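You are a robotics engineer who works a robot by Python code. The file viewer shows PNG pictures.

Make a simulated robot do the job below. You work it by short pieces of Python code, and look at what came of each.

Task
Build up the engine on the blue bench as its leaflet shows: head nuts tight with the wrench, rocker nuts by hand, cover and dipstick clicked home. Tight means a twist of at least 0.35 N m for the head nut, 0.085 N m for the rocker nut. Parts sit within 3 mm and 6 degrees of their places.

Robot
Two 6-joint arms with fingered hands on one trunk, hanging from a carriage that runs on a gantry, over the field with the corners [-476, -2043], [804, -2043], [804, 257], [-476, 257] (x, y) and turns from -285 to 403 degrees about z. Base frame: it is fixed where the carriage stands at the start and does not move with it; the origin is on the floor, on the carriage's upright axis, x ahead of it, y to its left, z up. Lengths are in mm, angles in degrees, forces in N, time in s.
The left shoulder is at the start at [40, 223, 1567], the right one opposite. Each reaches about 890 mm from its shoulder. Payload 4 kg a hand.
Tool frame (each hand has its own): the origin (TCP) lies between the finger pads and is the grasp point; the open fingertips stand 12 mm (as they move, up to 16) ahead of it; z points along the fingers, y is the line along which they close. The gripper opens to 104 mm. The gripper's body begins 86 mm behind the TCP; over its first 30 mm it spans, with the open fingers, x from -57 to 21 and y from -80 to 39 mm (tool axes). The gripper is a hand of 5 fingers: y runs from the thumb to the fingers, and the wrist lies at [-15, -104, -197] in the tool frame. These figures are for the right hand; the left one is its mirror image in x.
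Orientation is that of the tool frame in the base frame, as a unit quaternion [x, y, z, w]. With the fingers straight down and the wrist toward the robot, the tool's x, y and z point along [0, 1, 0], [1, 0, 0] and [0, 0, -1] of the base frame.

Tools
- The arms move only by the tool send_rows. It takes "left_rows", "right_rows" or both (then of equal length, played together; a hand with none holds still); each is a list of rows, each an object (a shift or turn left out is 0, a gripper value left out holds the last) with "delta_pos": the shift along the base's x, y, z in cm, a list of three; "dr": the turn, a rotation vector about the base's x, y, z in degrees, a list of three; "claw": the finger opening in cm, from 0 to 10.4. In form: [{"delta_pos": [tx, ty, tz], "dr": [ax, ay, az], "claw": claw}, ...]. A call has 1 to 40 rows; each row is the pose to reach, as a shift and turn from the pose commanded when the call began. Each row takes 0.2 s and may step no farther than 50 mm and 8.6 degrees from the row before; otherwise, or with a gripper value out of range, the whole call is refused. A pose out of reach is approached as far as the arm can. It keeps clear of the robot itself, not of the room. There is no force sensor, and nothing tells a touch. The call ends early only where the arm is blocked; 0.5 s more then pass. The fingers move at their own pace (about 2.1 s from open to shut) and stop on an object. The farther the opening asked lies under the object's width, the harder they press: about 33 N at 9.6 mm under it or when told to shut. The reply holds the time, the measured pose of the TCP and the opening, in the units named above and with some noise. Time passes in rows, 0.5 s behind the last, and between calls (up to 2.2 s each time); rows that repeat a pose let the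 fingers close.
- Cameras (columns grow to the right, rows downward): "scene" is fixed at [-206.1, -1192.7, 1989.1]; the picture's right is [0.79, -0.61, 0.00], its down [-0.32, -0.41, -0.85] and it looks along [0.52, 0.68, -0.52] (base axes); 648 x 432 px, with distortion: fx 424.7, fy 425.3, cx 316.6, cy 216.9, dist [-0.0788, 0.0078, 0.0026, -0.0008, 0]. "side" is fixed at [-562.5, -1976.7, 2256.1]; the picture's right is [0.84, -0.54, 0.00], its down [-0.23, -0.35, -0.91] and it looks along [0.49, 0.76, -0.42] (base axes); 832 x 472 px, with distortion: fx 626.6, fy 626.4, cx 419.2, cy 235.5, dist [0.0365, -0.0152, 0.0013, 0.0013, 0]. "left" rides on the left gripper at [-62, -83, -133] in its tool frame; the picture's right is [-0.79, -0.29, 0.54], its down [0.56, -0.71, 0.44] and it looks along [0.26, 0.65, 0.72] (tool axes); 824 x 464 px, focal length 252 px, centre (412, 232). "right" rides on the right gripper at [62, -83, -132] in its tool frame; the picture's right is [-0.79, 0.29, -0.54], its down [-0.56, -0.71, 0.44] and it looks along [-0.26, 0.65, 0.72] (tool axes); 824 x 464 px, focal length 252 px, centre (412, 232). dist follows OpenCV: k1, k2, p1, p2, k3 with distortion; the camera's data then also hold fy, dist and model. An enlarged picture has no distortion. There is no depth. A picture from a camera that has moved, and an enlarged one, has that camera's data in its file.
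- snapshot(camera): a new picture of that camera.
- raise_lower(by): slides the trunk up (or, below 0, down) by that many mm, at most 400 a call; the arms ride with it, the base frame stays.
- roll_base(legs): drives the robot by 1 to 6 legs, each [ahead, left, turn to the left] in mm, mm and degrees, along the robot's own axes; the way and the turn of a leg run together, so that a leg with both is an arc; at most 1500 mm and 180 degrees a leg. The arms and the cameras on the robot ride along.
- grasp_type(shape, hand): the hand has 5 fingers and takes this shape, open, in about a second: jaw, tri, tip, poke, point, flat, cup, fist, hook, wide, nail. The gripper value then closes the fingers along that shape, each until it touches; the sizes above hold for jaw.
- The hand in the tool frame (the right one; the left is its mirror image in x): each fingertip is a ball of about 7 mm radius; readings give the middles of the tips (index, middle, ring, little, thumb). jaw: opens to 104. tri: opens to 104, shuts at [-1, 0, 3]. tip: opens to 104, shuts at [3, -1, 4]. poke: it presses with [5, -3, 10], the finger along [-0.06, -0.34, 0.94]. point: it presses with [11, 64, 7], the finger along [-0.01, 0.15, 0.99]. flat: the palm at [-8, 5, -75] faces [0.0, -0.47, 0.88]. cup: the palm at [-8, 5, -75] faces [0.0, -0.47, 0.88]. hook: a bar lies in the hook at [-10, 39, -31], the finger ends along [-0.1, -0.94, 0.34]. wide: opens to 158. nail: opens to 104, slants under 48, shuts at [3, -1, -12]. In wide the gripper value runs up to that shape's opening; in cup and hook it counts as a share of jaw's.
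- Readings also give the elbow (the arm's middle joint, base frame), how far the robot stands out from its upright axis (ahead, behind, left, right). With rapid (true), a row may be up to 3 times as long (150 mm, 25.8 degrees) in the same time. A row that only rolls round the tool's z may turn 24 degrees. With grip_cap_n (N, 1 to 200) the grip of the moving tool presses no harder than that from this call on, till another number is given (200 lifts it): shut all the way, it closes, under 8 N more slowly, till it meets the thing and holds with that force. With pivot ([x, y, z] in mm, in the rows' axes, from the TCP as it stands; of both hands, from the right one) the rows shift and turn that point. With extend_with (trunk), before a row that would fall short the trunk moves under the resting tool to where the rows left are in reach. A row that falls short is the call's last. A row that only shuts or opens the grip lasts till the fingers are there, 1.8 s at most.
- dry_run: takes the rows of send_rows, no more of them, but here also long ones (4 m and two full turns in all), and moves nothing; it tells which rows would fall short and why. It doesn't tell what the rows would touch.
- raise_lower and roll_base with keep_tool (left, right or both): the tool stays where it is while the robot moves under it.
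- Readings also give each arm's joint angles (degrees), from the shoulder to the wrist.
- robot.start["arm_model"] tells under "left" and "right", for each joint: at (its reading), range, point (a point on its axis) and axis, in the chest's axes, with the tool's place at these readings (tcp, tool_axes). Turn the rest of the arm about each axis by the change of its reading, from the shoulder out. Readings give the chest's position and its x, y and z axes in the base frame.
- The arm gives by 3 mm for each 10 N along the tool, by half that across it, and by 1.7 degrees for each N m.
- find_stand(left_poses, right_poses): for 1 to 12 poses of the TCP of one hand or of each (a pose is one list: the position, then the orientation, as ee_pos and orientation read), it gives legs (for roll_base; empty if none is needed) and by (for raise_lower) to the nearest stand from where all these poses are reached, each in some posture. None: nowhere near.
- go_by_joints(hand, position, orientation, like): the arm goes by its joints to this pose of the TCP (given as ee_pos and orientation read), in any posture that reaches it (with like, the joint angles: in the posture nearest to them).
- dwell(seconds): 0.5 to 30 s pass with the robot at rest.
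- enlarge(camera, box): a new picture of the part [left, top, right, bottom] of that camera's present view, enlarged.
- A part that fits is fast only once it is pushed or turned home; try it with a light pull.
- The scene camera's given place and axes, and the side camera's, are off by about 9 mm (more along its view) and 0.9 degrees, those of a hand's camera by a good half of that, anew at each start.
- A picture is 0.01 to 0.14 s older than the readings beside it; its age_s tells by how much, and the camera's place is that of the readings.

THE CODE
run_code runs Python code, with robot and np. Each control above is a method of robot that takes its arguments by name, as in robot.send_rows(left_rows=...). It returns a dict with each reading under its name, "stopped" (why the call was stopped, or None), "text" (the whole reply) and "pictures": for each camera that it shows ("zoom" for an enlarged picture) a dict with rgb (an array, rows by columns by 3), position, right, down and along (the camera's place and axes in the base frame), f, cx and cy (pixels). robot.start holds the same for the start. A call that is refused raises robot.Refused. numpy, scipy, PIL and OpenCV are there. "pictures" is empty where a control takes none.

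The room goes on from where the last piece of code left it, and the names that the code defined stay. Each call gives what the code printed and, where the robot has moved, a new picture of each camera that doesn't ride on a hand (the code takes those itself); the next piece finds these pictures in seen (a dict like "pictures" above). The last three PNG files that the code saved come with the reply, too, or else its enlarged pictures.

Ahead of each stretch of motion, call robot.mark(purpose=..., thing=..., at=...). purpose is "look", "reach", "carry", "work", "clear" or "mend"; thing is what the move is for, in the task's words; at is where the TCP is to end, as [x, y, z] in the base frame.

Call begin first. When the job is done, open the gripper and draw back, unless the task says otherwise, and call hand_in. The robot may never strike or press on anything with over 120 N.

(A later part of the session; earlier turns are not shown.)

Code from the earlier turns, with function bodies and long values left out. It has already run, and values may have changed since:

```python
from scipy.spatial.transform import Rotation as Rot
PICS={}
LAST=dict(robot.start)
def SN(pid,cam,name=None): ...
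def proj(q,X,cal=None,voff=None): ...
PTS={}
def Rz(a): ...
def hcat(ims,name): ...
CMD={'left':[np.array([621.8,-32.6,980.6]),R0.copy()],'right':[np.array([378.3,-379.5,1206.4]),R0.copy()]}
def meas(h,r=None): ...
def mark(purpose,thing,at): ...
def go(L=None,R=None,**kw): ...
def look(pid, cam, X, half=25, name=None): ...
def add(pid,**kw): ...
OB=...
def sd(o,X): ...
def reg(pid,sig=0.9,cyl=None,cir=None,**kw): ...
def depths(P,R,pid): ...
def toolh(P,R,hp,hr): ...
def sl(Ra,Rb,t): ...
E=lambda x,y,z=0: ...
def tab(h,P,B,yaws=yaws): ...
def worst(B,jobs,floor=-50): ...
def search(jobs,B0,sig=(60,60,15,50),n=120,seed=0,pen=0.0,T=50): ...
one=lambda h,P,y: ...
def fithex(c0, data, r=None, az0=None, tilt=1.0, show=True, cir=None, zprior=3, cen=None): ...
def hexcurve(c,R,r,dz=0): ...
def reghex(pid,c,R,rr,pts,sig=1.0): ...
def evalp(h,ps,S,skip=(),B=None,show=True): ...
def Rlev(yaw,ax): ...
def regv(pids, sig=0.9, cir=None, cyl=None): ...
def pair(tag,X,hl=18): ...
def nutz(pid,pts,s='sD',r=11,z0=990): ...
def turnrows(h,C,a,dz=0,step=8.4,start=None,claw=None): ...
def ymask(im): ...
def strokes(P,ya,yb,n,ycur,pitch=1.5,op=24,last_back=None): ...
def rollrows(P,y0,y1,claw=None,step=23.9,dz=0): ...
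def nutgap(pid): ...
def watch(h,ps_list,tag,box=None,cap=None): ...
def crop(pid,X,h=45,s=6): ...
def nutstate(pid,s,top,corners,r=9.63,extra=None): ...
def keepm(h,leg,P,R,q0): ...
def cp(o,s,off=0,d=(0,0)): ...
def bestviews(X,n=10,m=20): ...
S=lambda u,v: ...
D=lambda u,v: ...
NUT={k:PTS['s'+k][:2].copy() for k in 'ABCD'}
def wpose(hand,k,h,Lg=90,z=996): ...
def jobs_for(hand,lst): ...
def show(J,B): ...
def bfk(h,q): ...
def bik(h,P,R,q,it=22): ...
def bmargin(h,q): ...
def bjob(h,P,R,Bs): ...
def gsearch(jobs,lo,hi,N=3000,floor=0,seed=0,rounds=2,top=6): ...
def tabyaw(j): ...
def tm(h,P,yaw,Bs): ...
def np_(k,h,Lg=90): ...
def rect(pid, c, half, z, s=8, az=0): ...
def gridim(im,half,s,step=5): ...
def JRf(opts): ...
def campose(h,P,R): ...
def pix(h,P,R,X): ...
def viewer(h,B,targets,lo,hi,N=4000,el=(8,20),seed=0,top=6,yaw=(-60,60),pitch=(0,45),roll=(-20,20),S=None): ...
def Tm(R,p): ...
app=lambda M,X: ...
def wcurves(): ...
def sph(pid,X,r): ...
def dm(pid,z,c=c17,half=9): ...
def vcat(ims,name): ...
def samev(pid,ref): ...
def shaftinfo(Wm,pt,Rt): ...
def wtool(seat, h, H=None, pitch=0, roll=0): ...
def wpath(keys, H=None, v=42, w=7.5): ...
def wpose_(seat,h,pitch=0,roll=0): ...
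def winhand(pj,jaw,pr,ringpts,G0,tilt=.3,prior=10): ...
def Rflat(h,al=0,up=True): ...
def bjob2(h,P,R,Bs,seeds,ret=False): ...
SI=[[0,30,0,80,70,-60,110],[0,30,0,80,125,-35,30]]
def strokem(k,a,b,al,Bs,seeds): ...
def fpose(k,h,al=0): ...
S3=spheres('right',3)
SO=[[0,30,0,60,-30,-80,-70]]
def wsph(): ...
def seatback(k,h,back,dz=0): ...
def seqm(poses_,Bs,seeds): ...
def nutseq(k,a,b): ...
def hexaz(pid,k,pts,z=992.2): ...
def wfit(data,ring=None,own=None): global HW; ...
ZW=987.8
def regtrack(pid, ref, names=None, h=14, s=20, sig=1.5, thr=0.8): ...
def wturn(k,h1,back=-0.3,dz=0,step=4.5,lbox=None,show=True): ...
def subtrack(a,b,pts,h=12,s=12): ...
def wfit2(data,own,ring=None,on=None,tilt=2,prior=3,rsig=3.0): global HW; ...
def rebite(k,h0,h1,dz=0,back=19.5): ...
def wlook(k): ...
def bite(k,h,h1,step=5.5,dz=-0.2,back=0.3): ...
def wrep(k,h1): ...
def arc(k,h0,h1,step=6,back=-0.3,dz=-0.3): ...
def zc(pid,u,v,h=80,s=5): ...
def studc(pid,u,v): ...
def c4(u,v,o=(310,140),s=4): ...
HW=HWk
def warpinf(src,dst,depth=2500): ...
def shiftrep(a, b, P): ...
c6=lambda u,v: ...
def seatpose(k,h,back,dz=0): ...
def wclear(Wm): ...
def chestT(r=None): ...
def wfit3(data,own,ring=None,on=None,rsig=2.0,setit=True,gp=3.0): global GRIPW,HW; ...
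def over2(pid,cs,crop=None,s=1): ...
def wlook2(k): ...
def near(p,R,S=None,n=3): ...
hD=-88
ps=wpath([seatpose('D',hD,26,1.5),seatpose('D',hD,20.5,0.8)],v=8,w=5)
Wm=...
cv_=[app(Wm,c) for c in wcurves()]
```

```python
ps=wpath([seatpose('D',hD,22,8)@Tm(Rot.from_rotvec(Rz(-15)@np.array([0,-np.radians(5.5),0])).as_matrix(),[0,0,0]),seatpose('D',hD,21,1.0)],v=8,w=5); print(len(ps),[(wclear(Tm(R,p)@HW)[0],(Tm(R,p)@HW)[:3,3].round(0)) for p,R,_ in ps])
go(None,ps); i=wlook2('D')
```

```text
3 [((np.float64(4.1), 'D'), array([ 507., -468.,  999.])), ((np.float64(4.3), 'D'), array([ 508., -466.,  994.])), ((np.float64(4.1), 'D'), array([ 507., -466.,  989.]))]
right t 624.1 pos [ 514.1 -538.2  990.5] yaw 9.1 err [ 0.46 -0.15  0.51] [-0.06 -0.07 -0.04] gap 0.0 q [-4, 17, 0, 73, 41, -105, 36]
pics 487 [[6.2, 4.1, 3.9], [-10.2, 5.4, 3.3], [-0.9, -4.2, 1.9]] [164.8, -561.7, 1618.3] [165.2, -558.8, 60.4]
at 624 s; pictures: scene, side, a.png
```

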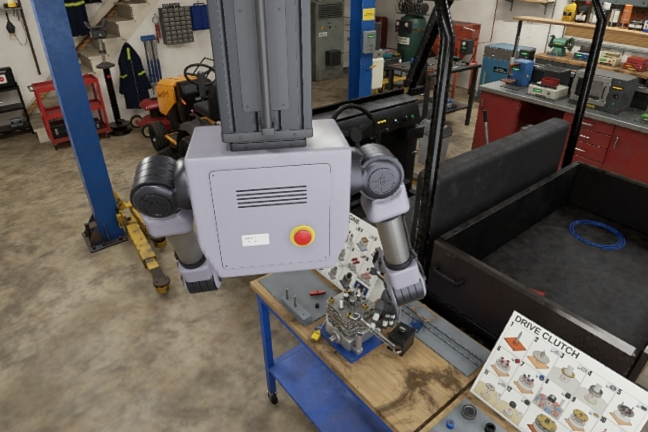

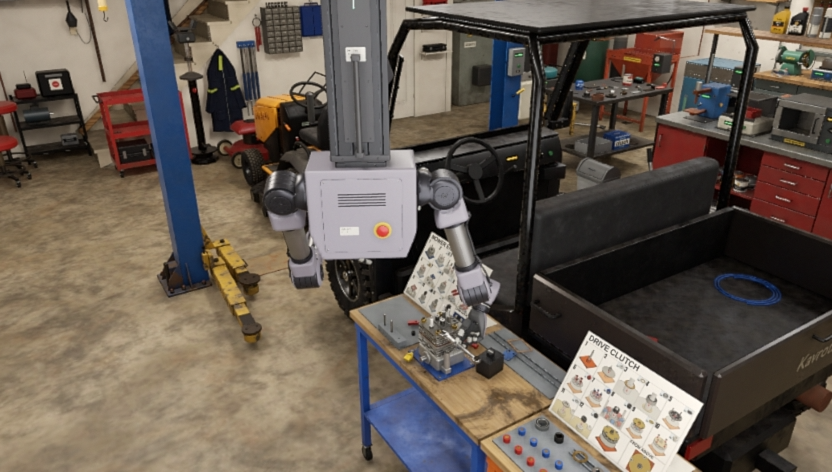

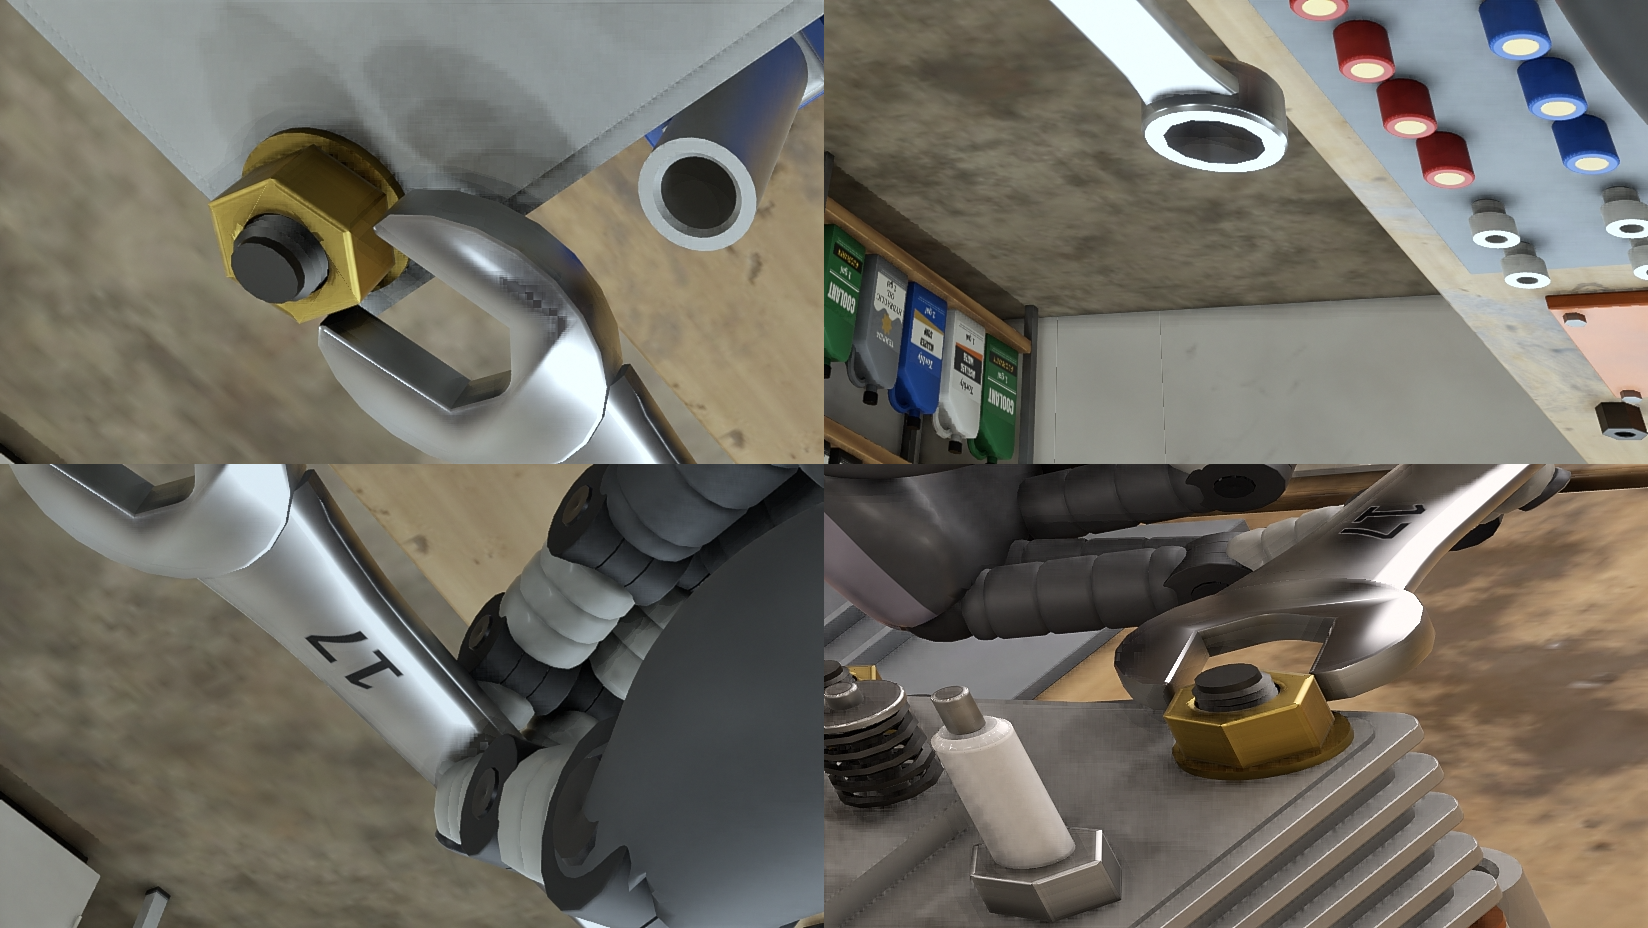

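```python
add('R487j',sD=(264,269)); reg('R487j',sig=1.2); add('L487',sD=(404,213)); reg('L487',sig=1.5)
azD=hexaz('R487j','D',[(210,202),(271,179),(351,232),(360,300),(300,322)])
Wm=wfit3({'R487j':dict(tipR=(376,228),tipL=(319,328),inL=(451,411),inR=(511,326)),'L487':dict(inR=(373,168),inL=(510,154),tipR=(342,219))},'R487j',('R487r',(391,140)))
print(seatback('D',hD,21), app(np.linalg.inv(Wm),[*NUT['D'],ZW]))
ps=[(*wtool(seatback('D',h,b,-.3),h),None) for h,b in ((-88,19),(-88,13),(-88,7),(-90,3),(-95,.5),(-101,0),(-107,-.2),(-113,-.2))]
evalp('right',ps,S3)
for p,R,_ in ps[2:5]: print(near(p,R))
```

```text
R487j off [-1.    1.06  0.9 ] [ 0.01  0.01 -0.01] res [-0.1  0. ]
L487 off [0.27 0.08 0.17] [-0.   -0.    0.01] res [-0. -0.]
D az 46.7 top 991.50 dxy [-0.18 -0.43] rms 1.6
seat [ 508.8 -464.9  988. ] h -88.2 roll 1.3 pitch -0.3 grip in tool [-14.1  -0.2   7.3] res [-0.2  1.8  1.2 -0.6 -1.9 -0.9  0.3 -2.3  0.3 -0.1 -0.9 -3.5  2.1 -0.8 -0.2  0.1]
tips in shaft frame [[20.6, 1.7, -3.6], [5.1, -3.8, -4.2], [14.1, -0.4, 5.2]] turn in hand [  1.9  -4.5 -13.6]
[ 507.28 -465.89  987.8 ] [20.51  1.76 -0.21]
[ 513. -537.  989.] 10 m 7 step 1 (np.float64(25.6), 'engine') [  -4.   17.    0.   74.   40. -104.   37.]
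[ 511. -531.  989.] 10 m 7 step 1 (np.float64(19.9), 'engine') [  -4.   16.    0.   74.   40. -104.   37.]
[ 509. -525.  989.] 10 m 6 step 1 (np.float64(14.1), 'engine') [  -3.   15.    0.   73.   39. -105.   37.]
[ 505. -522.  989.] 8 m 7 step 2 (np.float64(13.2), 'engine') [  -4.   16.    0.   74.   40. -104.   39.]
[ 498. -519.  989.] 3 m 9 step 5 (np.float64(17.7), 'engine') [  -6.   16.    0.   77.   44. -102.   44.]
[ 491. -518.  989.] -3 m 12 step 6 (np.float64(25.1), 'engine') [ -9.  18.   0.  80.  48. -99.  50.]
[ 483. -516.  989.] -9 m 16 step 5 (np.float64(32.2), 'engine') [-12.  19.   0.  83.  52. -95.  55.]
[ 476. -514.  989.] -15 m 20 step 5 (np.float64(37.3), 'engine') [-15.  20.   0.  86.  56. -91.  60.]
min margin 6.4 max step 6 min clear 13.2
[(14.1, 'engine', [11.0, 29.0, -80.0], [586.0, -488.0, 978.0]), (21.6, 'nC', [11.0, 29.0, -80.0], [586.0, -488.0, 978.0]), (27.6, 'sC', [11.0, 29.0, -80.0], [586.0, -488.0, 978.0])]
[(13.2, 'engine', [11.0, 29.0, -80.0], [583.0, -487.0, 978.0]), (20.0, 'nC', [11.0, 29.0, -80.0], [583.0, -487.0, 978.0]), (26.1, 'sC', [11.0, 29.0, -80.0], [583.0, -487.0, 978.0])]
[(17.7, 'engine', [11.0, 29.0, -80.0], [579.0, -492.0, 978.0]), (23.7, 'nC', [11.0, 29.0, -80.0], [579.0, -492.0, 978.0]), (29.8, 'sC', [11.0, 29.0, -80.0], [579.0, -492.0, 978.0])]
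at 624 s; pictures: none, as the robot has not moved
```

```python
CH0=chestT()
def wrep2(k,h1):
    p,R=meas('right'); e=p-CMD['right'][0]; er=np.degrees(Rot.from_matrix(R@CMD['right'][1].T).as_rotvec())
    dc=app(chestT()@np.linalg.inv(CH0),CMD['right'][0])-CMD['right'][0]
    print('t',LAST['t'],'h',h1,'err radial/lag/up',(Rz(h1).T@e).round(1),'carriage part',(Rz(h1).T@dc).round(1),'rot',er.round(2)); return wlook2(k)
ps=ps[:-1]; ps=[(p+(np.array([-.7,0,0]) if j<3 else 0),R,c) for j,(p,R,c) in enumerate(ps)]
mark('work','head nut D',ps[-1][0]); go(None,ps); wrep2('D',-107)
```

```text
right t 626.0 pos [ 485.8 -520.6  990.5] yaw -9.7 err [ 2.61 -4.36  1.54] [-0.39 -0.31  0.47] gap 0.0 q [-12, 19, 0, 83, 52, -96, 55]
t 626.0 h -107 err radial/lag/up [3.4 3.8 1.5] carriage part [0.8 0.3 0.2] rot [-0.39 -0.31  0.47]
pics 488 [[6.4, 4.9, 2.9], [-10.8, 5.6, 4.4], [-0.3, -2.0, 0.7]] [164.5, -562.0, 1618.3] [165.2, -558.8, 60.4]
at 626 s; pictures: scene, side, a.png
```

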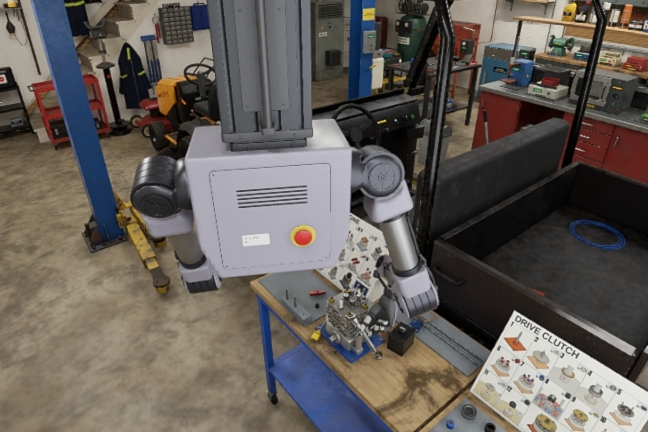

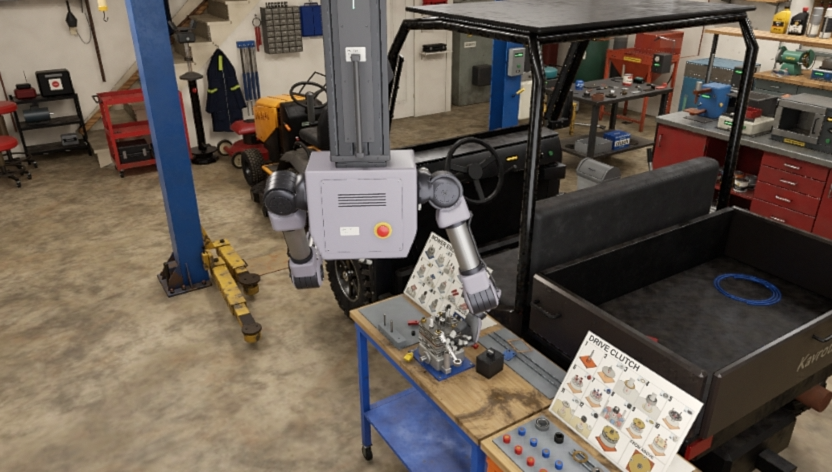

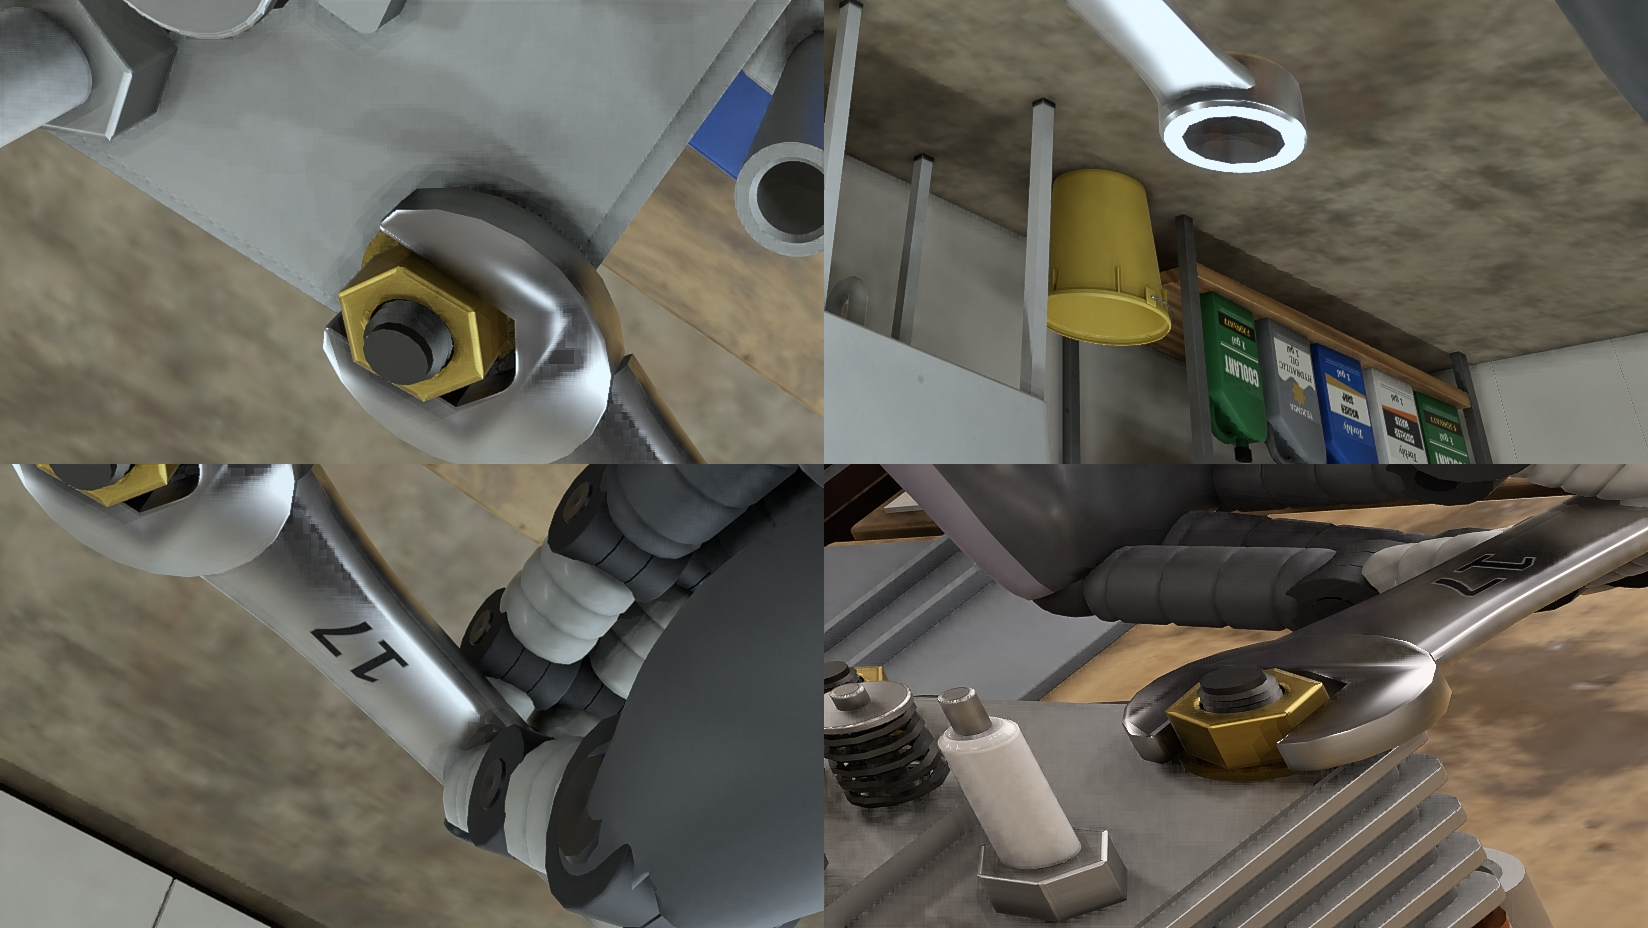

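```python
add('R488j',sD=(395,353)); reg('R488j',sig=1.2); add('L488',sD=(403,217)); reg('L488',sig=1.5)
azD=hexaz('R488j','D',[(340,294),(401,266),(475,311),(484,376),(423,402)]); print('nut h',(azD-15)%60-120)
Wm=wfit3({'R488j':dict(tipR=(382,225),tipL=(324,333),inL=(458,406),inR=(516,320)),'L488':dict(tipL=(456,279),inL=(512,217))},'R488j',('R488r',(411,139)),setit=False)
print(app(np.linalg.inv(Wm),[*NUT['D'],ZW]))
cv_=[app(Wm,c) for c in wcurves()]
vcat([over2('L488',cv_,crop=(270,120,670,340),s=3),over2('R488j',cv_,crop=(280,170,680,464),s=3)],'a.png')
```

```text
R488j off [-0.29  0.22  0.28] [ 0.  0. -0.] res [-0.  0.]
L488 off [ 0.09 -0.31  0.54] [-0.01 -0.01 -0.  ] res [-0.  -0.1]
D az 32.2 top 991.63 dxy [-0.22 -0.43] rms 1.7
nut h -102.79116001070535
seat [ 501.3 -449.7  985.4] h -105.1 roll 1.0 pitch -1.0 grip in tool [-15.1   1.1   6.3] res [-0.2  3.2  4.  -4.2 -2.   1.4 -0.1 -1.5 -9.  -2.5  3.4  1.2  0.3  0.3]
tips in shaft frame [[21.7, 1.5, -3.0], [4.8, -1.7, -3.6], [15.6, -0.7, 4.4]] turn in hand [  3.3  -4.2 -12. ]
[3.9  0.27 2.49]
at 626 s; pictures: a.png
```

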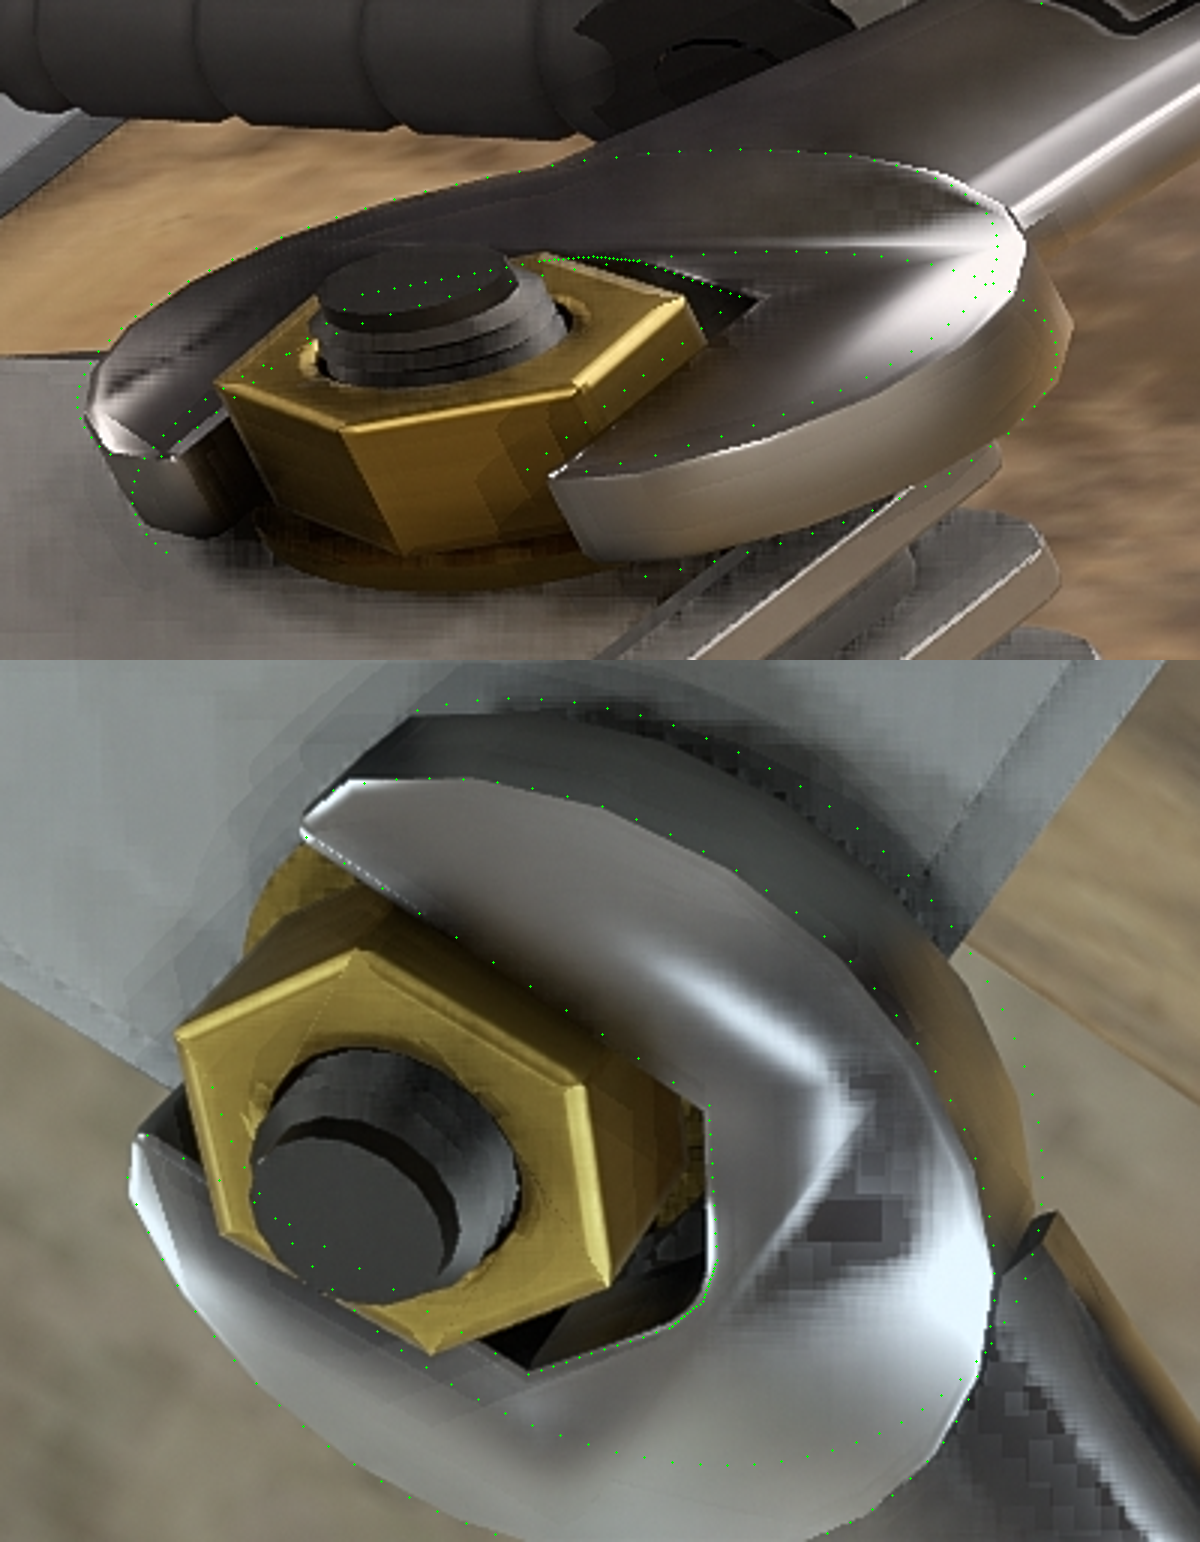

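```python
ps=[(*wtool(seatback('D',h,b,-.8),h),None) for h,b in ((-111,1.8),(-115,2.8),(-119,2.8))]
go(None,ps); wrep2('D',-119)
```

```text
right t 627.0 pos [ 472.  -517.2  987.2] yaw -20.7 err [ 3.79 -3.32 -1.26] [-0.2  -0.27  0.42] gap 0.0 q [-19, 21, 0, 88, 58, -87, 65]
t 627.0 h -119 err radial/lag/up [ 1.1  4.9 -1.3] carriage part [0.3 0.9 0.4] rot [-0.2  -0.27  0.42]
pics 489 [[6.4, 4.9, 2.9], [-10.8, 5.6, 4.4], [-0.3, -2.0, 0.7]] [164.8, -561.9, 1618.4] [165.2, -558.7, 60.4]
at 627 s; pictures: scene, side, a.png
```

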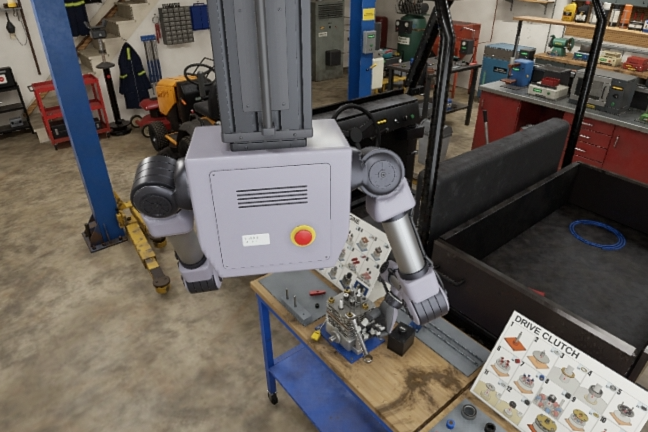

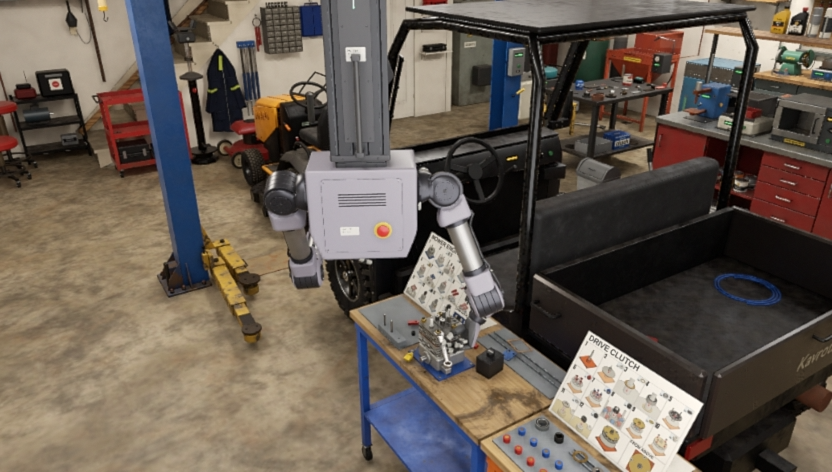

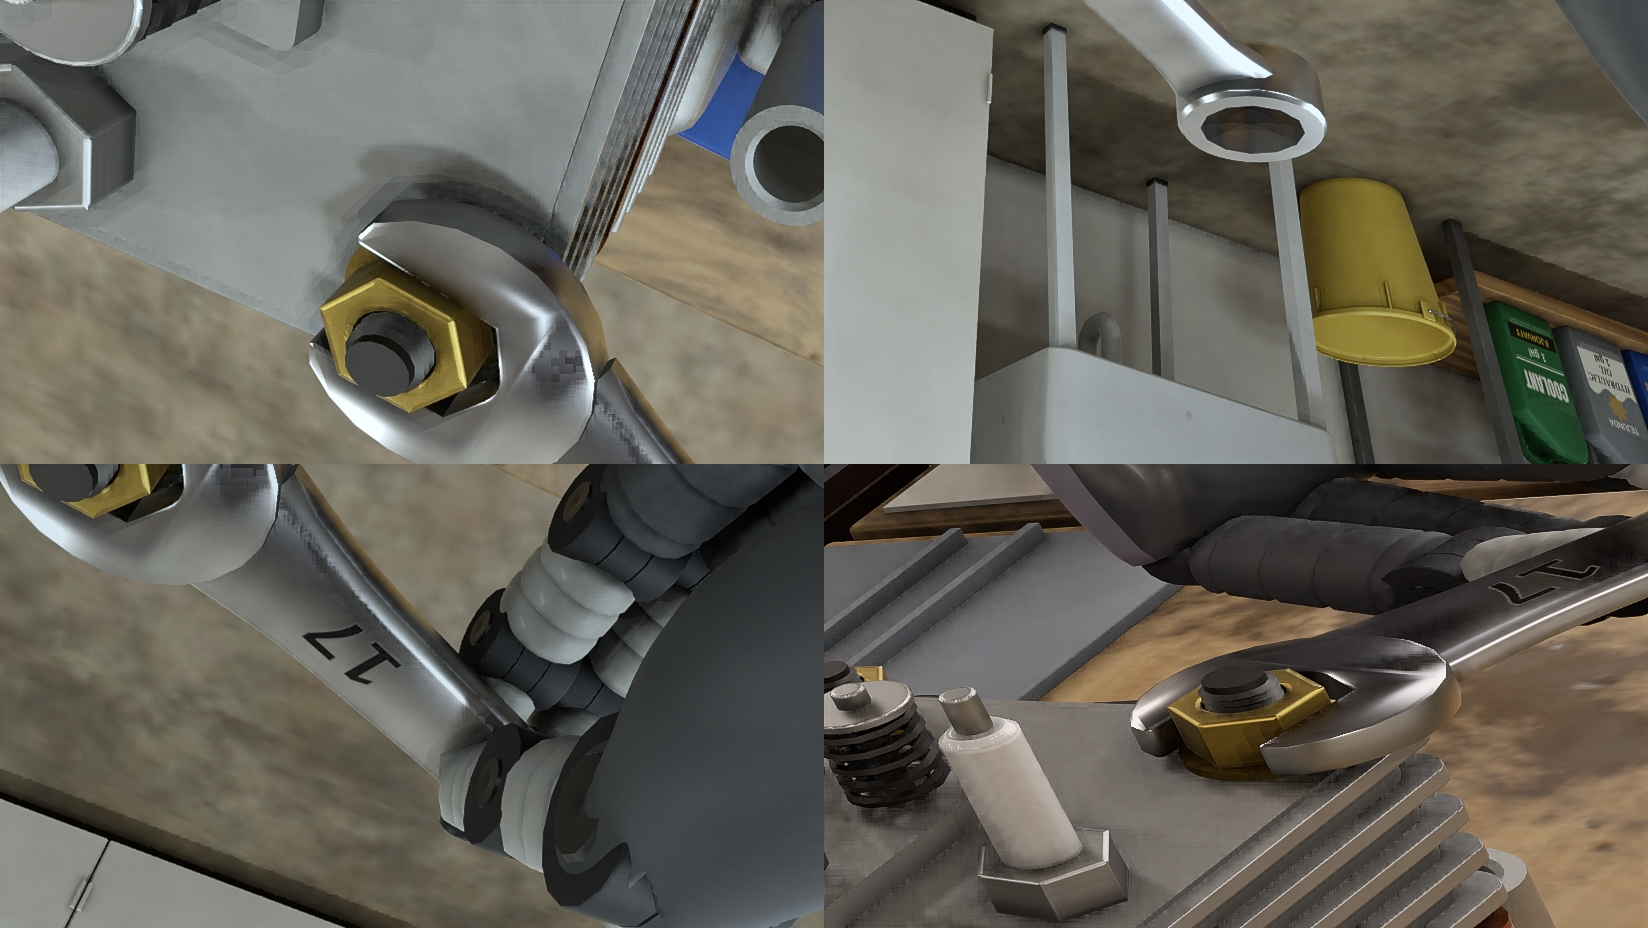

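```python
add('R489j',sD=(377,365)); reg('R489j',sig=1.2); azD=hexaz('R489j','D',[(321,307),(380,277),(457,319),(468,385),(408,413)]); print('nut h',(azD-15)%60-120)
ps=[(*wtool(seatback('D',h,2.8,-.3),h),None) for h in (-123,-127,-131)]
go(None,ps); wrep2('D',-131)
```

```text
R489j off [-0.37  0.74  0.55] [ 0.01  0.01 -0.  ] res [-0.1  0. ]
D az 22.0 top 991.86 dxy [ 0.08 -0.43] rms 2.1
nut h -112.96210812108413
right t 628.0 pos [ 460.5 -511.3  990.1] yaw -33.5 err [ 5.72 -5.75  1.14] [-0.53 -0.29  0.53] gap 0.0 q [-25, 21, 0, 93, 61, -78, 74]
t 628.0 h -131 err radial/lag/up [0.6 8.1 1.1] carriage part [0.1 1.3 0.3] rot [-0.53 -0.29  0.53]
pics 490 [[6.4, 4.9, 2.9], [-10.8, 5.6, 4.4], [-0.3, -2.0, 0.7]] [164.9, -562.1, 1618.3] [165.2, -558.8, 60.4]
at 628 s; pictures: scene, side, a.png
```

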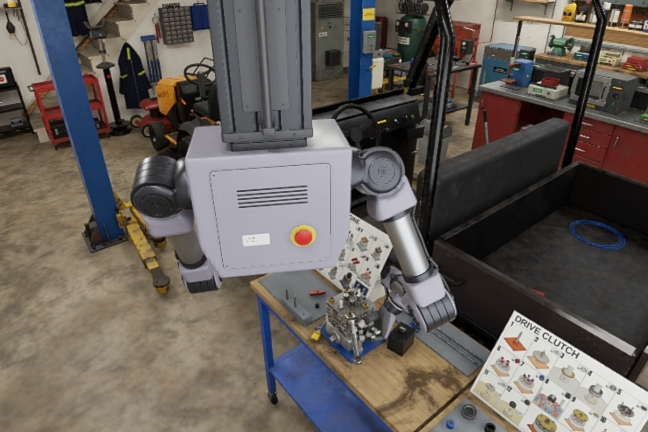

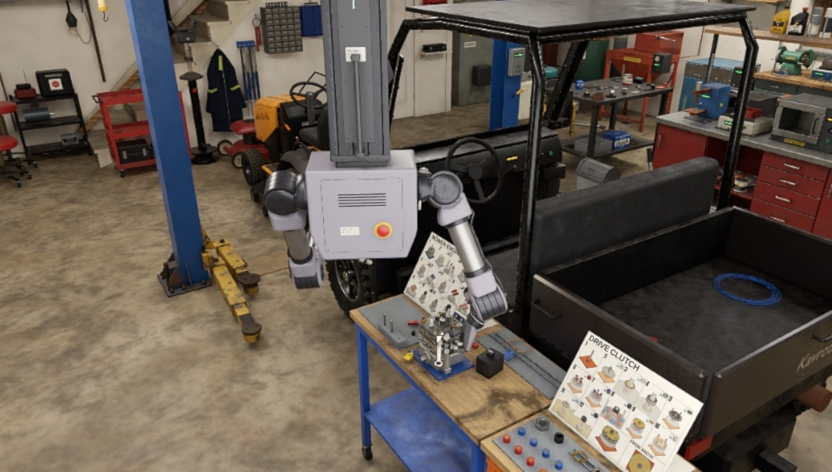

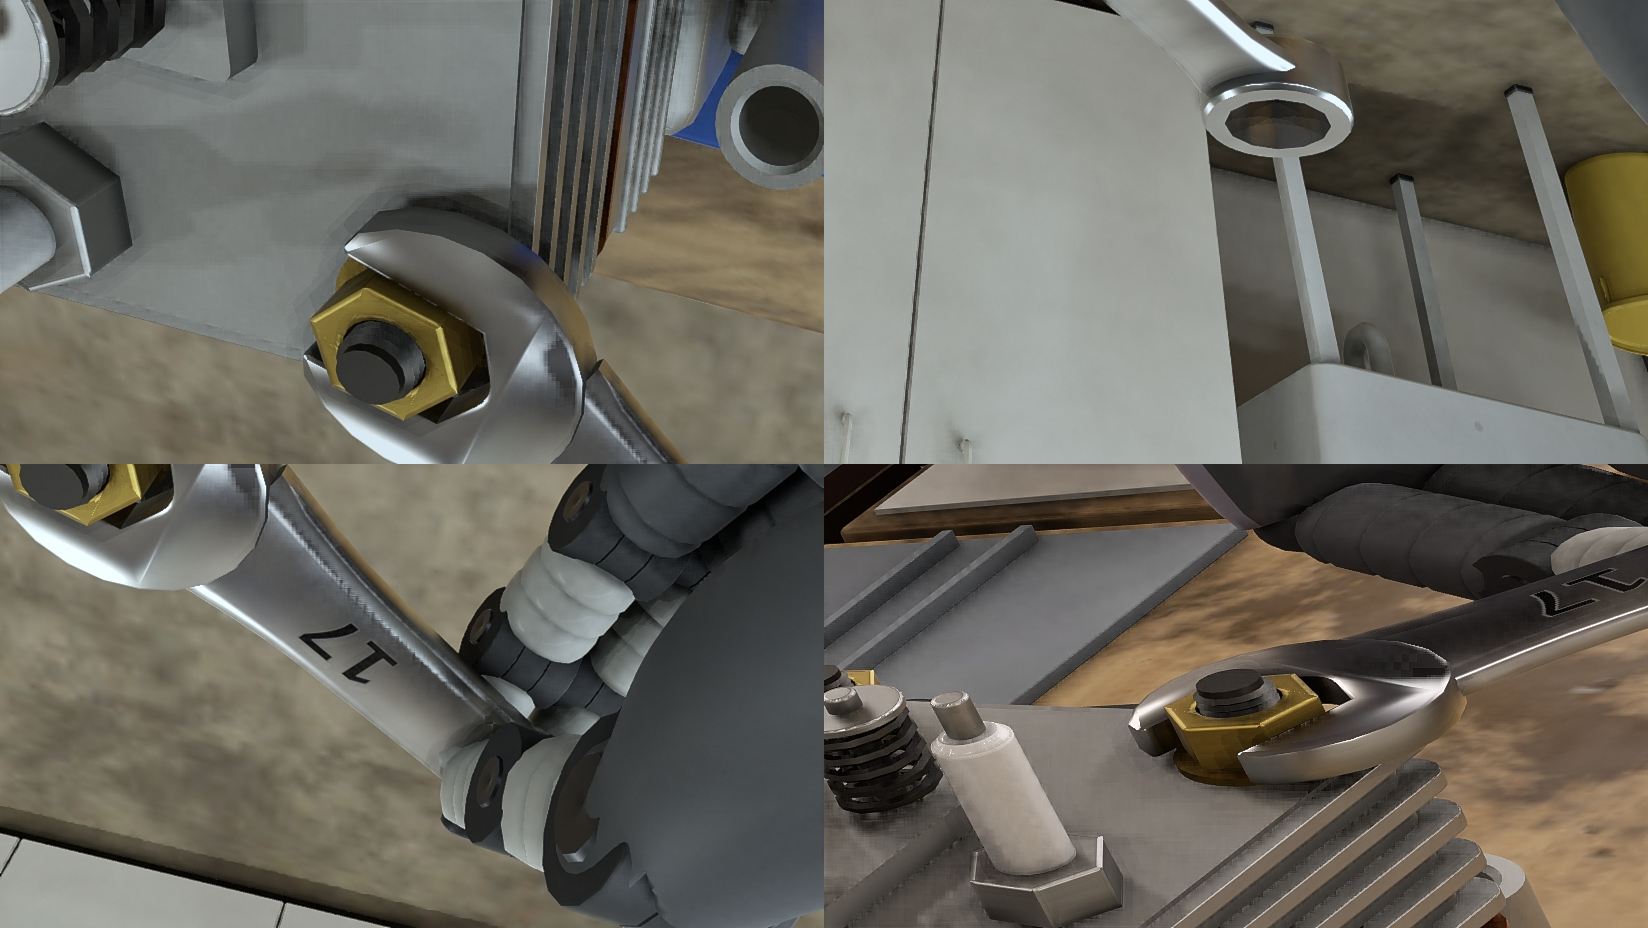

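```python
add('R490j',sD=(368,373)); reg('R490j',sig=1.2); azD=hexaz('R490j','D',[(311,319),(366,287),(443,326),(457,391),(403,420)]); print('nut h',(azD-15)%60-180)
ps=[(*wtool(seatback('D',h,2.8,-.5),h),None) for h in (-134.5,-138)]
go(None,ps); wrep2('D',-138)
```

```text
R490j off [-0.06  0.6   0.31] [ 0.01  0.   -0.  ] res [-0.1  0. ]
D az 13.0 top 991.69 dxy [-0.31 -0.22] rms 1.4
nut h -121.95423489381952
right t 628.8 pos [ 453.7 -505.3  987.9] yaw -39.9 err [ 5.86 -5.85 -0.86] [-0.65 -0.46  0.72] gap 0.0 q [-28, 20, 0, 96, 62, -72, 79]
t 628.8 h -138 err radial/lag/up [-0.4  8.3 -0.9] carriage part [0.2 1.9 0.4] rot [-0.65 -0.46  0.72]
pics 491 [[6.4, 4.9, 2.9], [-10.8, 5.6, 4.4], [0.4, -1.8, 1.0]] [165.0, -562.4, 1618.4] [165.2, -558.8, 60.4]
at 629 s; pictures: scene, side, a.png
```

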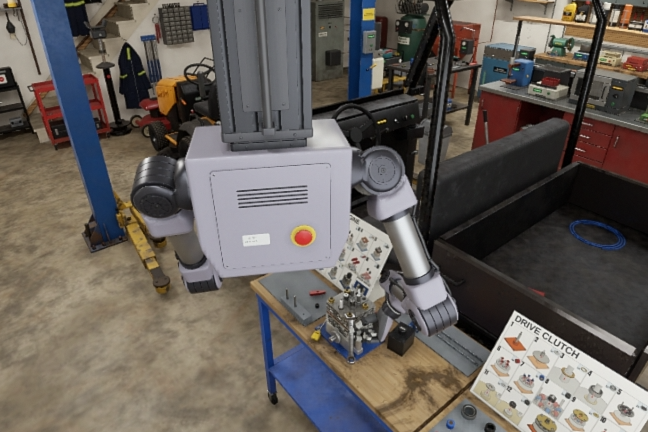

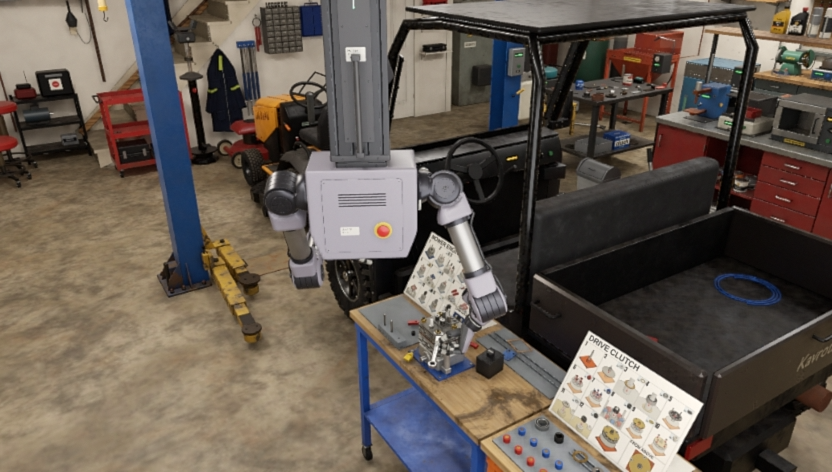

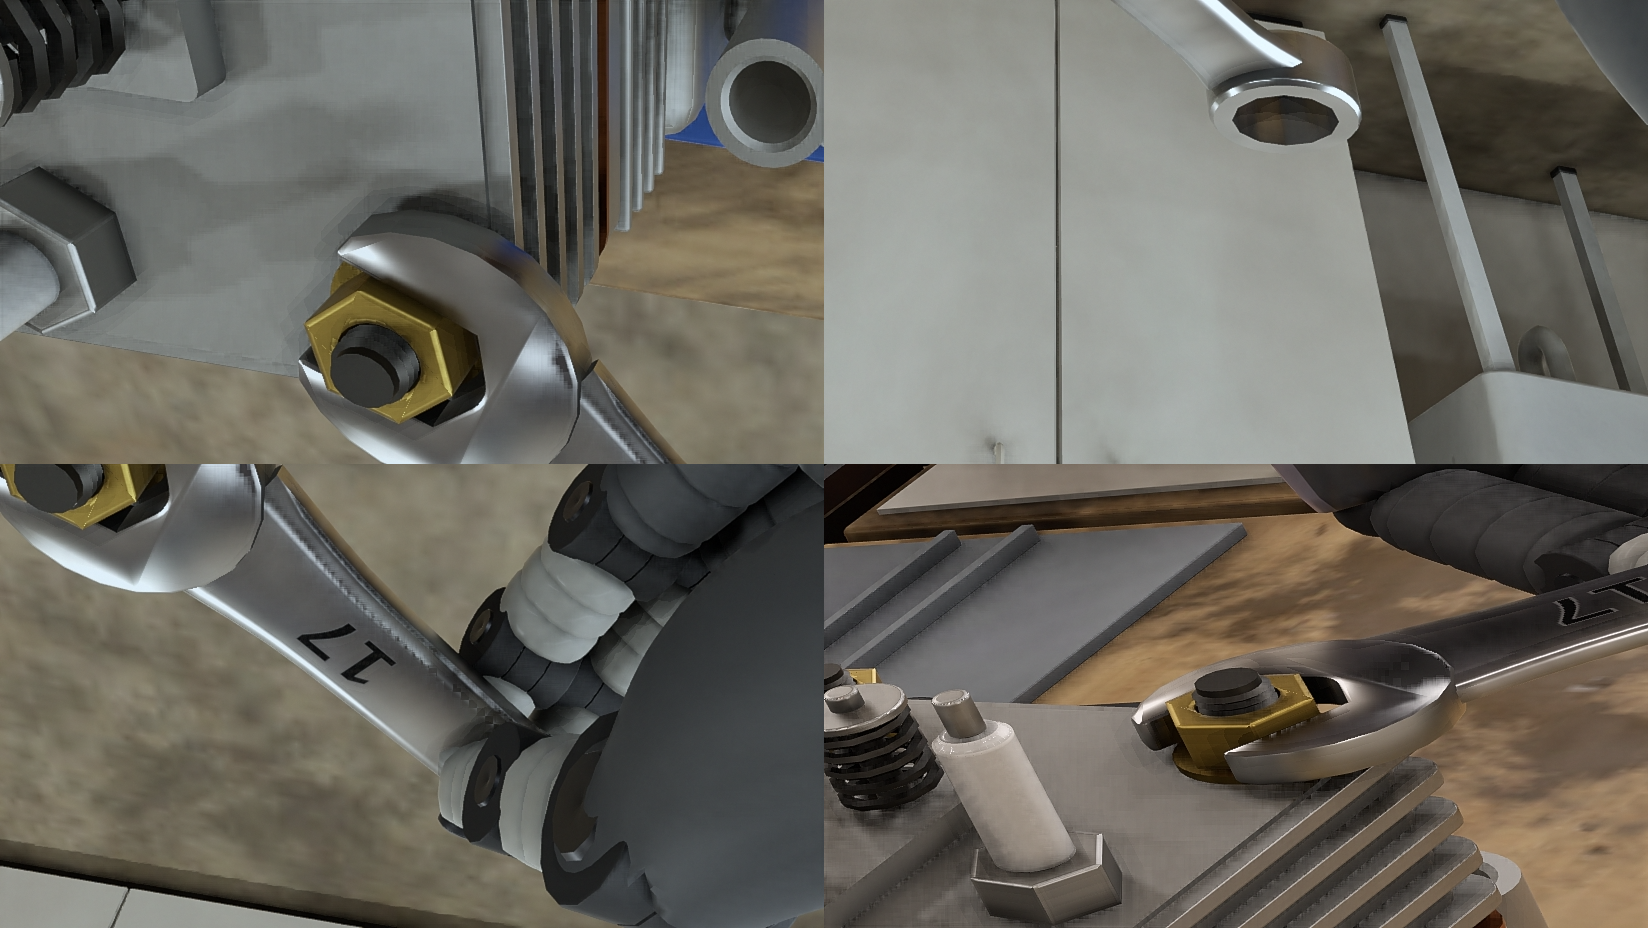

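```python
add('R491j',sD=(361,377)); reg('R491j',sig=1.2); azD=hexaz('R491j','D',[(305,324),(359,291),(437,329),(452,393),(399,423)]); print('nut h',(azD-15)%60-180)
add('L491',sD=(403,216)); reg('L491',sig=1.5)
HWfree=HW.copy(); CK=[x.copy() for x in CMD['right']]
Wm=wfit3({'R491j':dict(tipR=(339,253),tipL=(300,362),inL=(436,427),inR=(481,339)),'L491':dict(tipL=(402,290),inL=(525,243))},'R491j',('R491r',(461,118)))
CMD['right']=CK; print(app(np.linalg.inv(Wm),[*NUT['D'],ZW]))
print(SI,SO)
```

```text
R491j off [0.12 0.66 0.25] [ 0.01  0.   -0.  ] res [-0.1 -0. ]
D az 7.1 top 991.46 dxy [-0.41 -0.26] rms 1.7
nut h -127.8635738073843
L491 off [ 0.07 -0.21  0.37] [-0.01 -0.   -0.  ] res [-0. -0.]
seat [ 499.2 -448.8  984.3] h -130.4 roll 2.9 pitch -0.6 grip in tool [-14.5   2.4   4.6] res [ 0.4  1.2  0.2 -2.7 -4.7 -0.7 -2.9 -7.4  0.8 -2.4  2.1 -4.1 -0.2  0.3]
tips in shaft frame [[20.9, 1.1, -2.2], [3.7, -0.5, -2.7], [15.3, 0.2, 5.0]] turn in hand [ 5.2 -5.3 -6.6]
[ 3.58 -0.32  3.55]
[[0, 30, 0, 80, 70, -60, 110], [0, 30, 0, 80, 125, -35, 30]] [[0, 30, 0, 60, -30, -80, -70]]
at 629 s; pictures: none, as the robot has not moved
```

```python
for k in 'AB':
    v=[c for c in bestviews([*NUT[k],991],n=400,m=35) if c[1][1:4].isdigit() and int(c[1][1:4])>=395]
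    print(k); [print('  ',c) for c in v[:8]]
SN('Lfull','left','a.png'); SN('Rfull','right','b.png'); print(proj('Lfull',PTS['sA']),proj('Lfull',PTS['sB']),proj('Rfull',PTS['sA']),proj('Rfull',PTS['sB']))
look('L492a','left',(*NUT['A'],988),half=14); look('L492b','left',(*NUT['B'],988),half=14); look('L492d','left',(*NUT['D'],988),half=14); hcat([PICS['L492a']['rgb'],PICS['L492b']['rgb']],'c.png')
```

```text
A
   (1.87, 'R455', [57.0, 59.0], 'az 156 el 28')
   (1.67, 'S456', [85.0, 160.0], 'az 50 el 42')
   (1.61, 'D456', [201.0, 184.0], 'az 57 el 33')
   (0.29, 'S400', [332.0, 299.0], 'az 50 el 42')
B
   (4.26, 'L453', [64.0, 403.0], 'az -35 el 31')
   (4.26, 'L467', [62.0, 404.0], 'az -34 el 31')
   (1.63, 'S456', [175.0, 110.0], 'az 47 el 41')
   (1.6, 'L400', [412.0, 291.0], 'az 38 el 53')
   (1.59, 'D456', [296.0, 150.0], 'az 55 el 32')
   (0.28, 'S400', [347.0, 291.0], 'az 47 el 41')
[657.85 274.  ] [600.12 262.44] [132.33 181.75] [ 9.97 -2.14]
at 629 s; pictures: a.png, b.png, c.png
```

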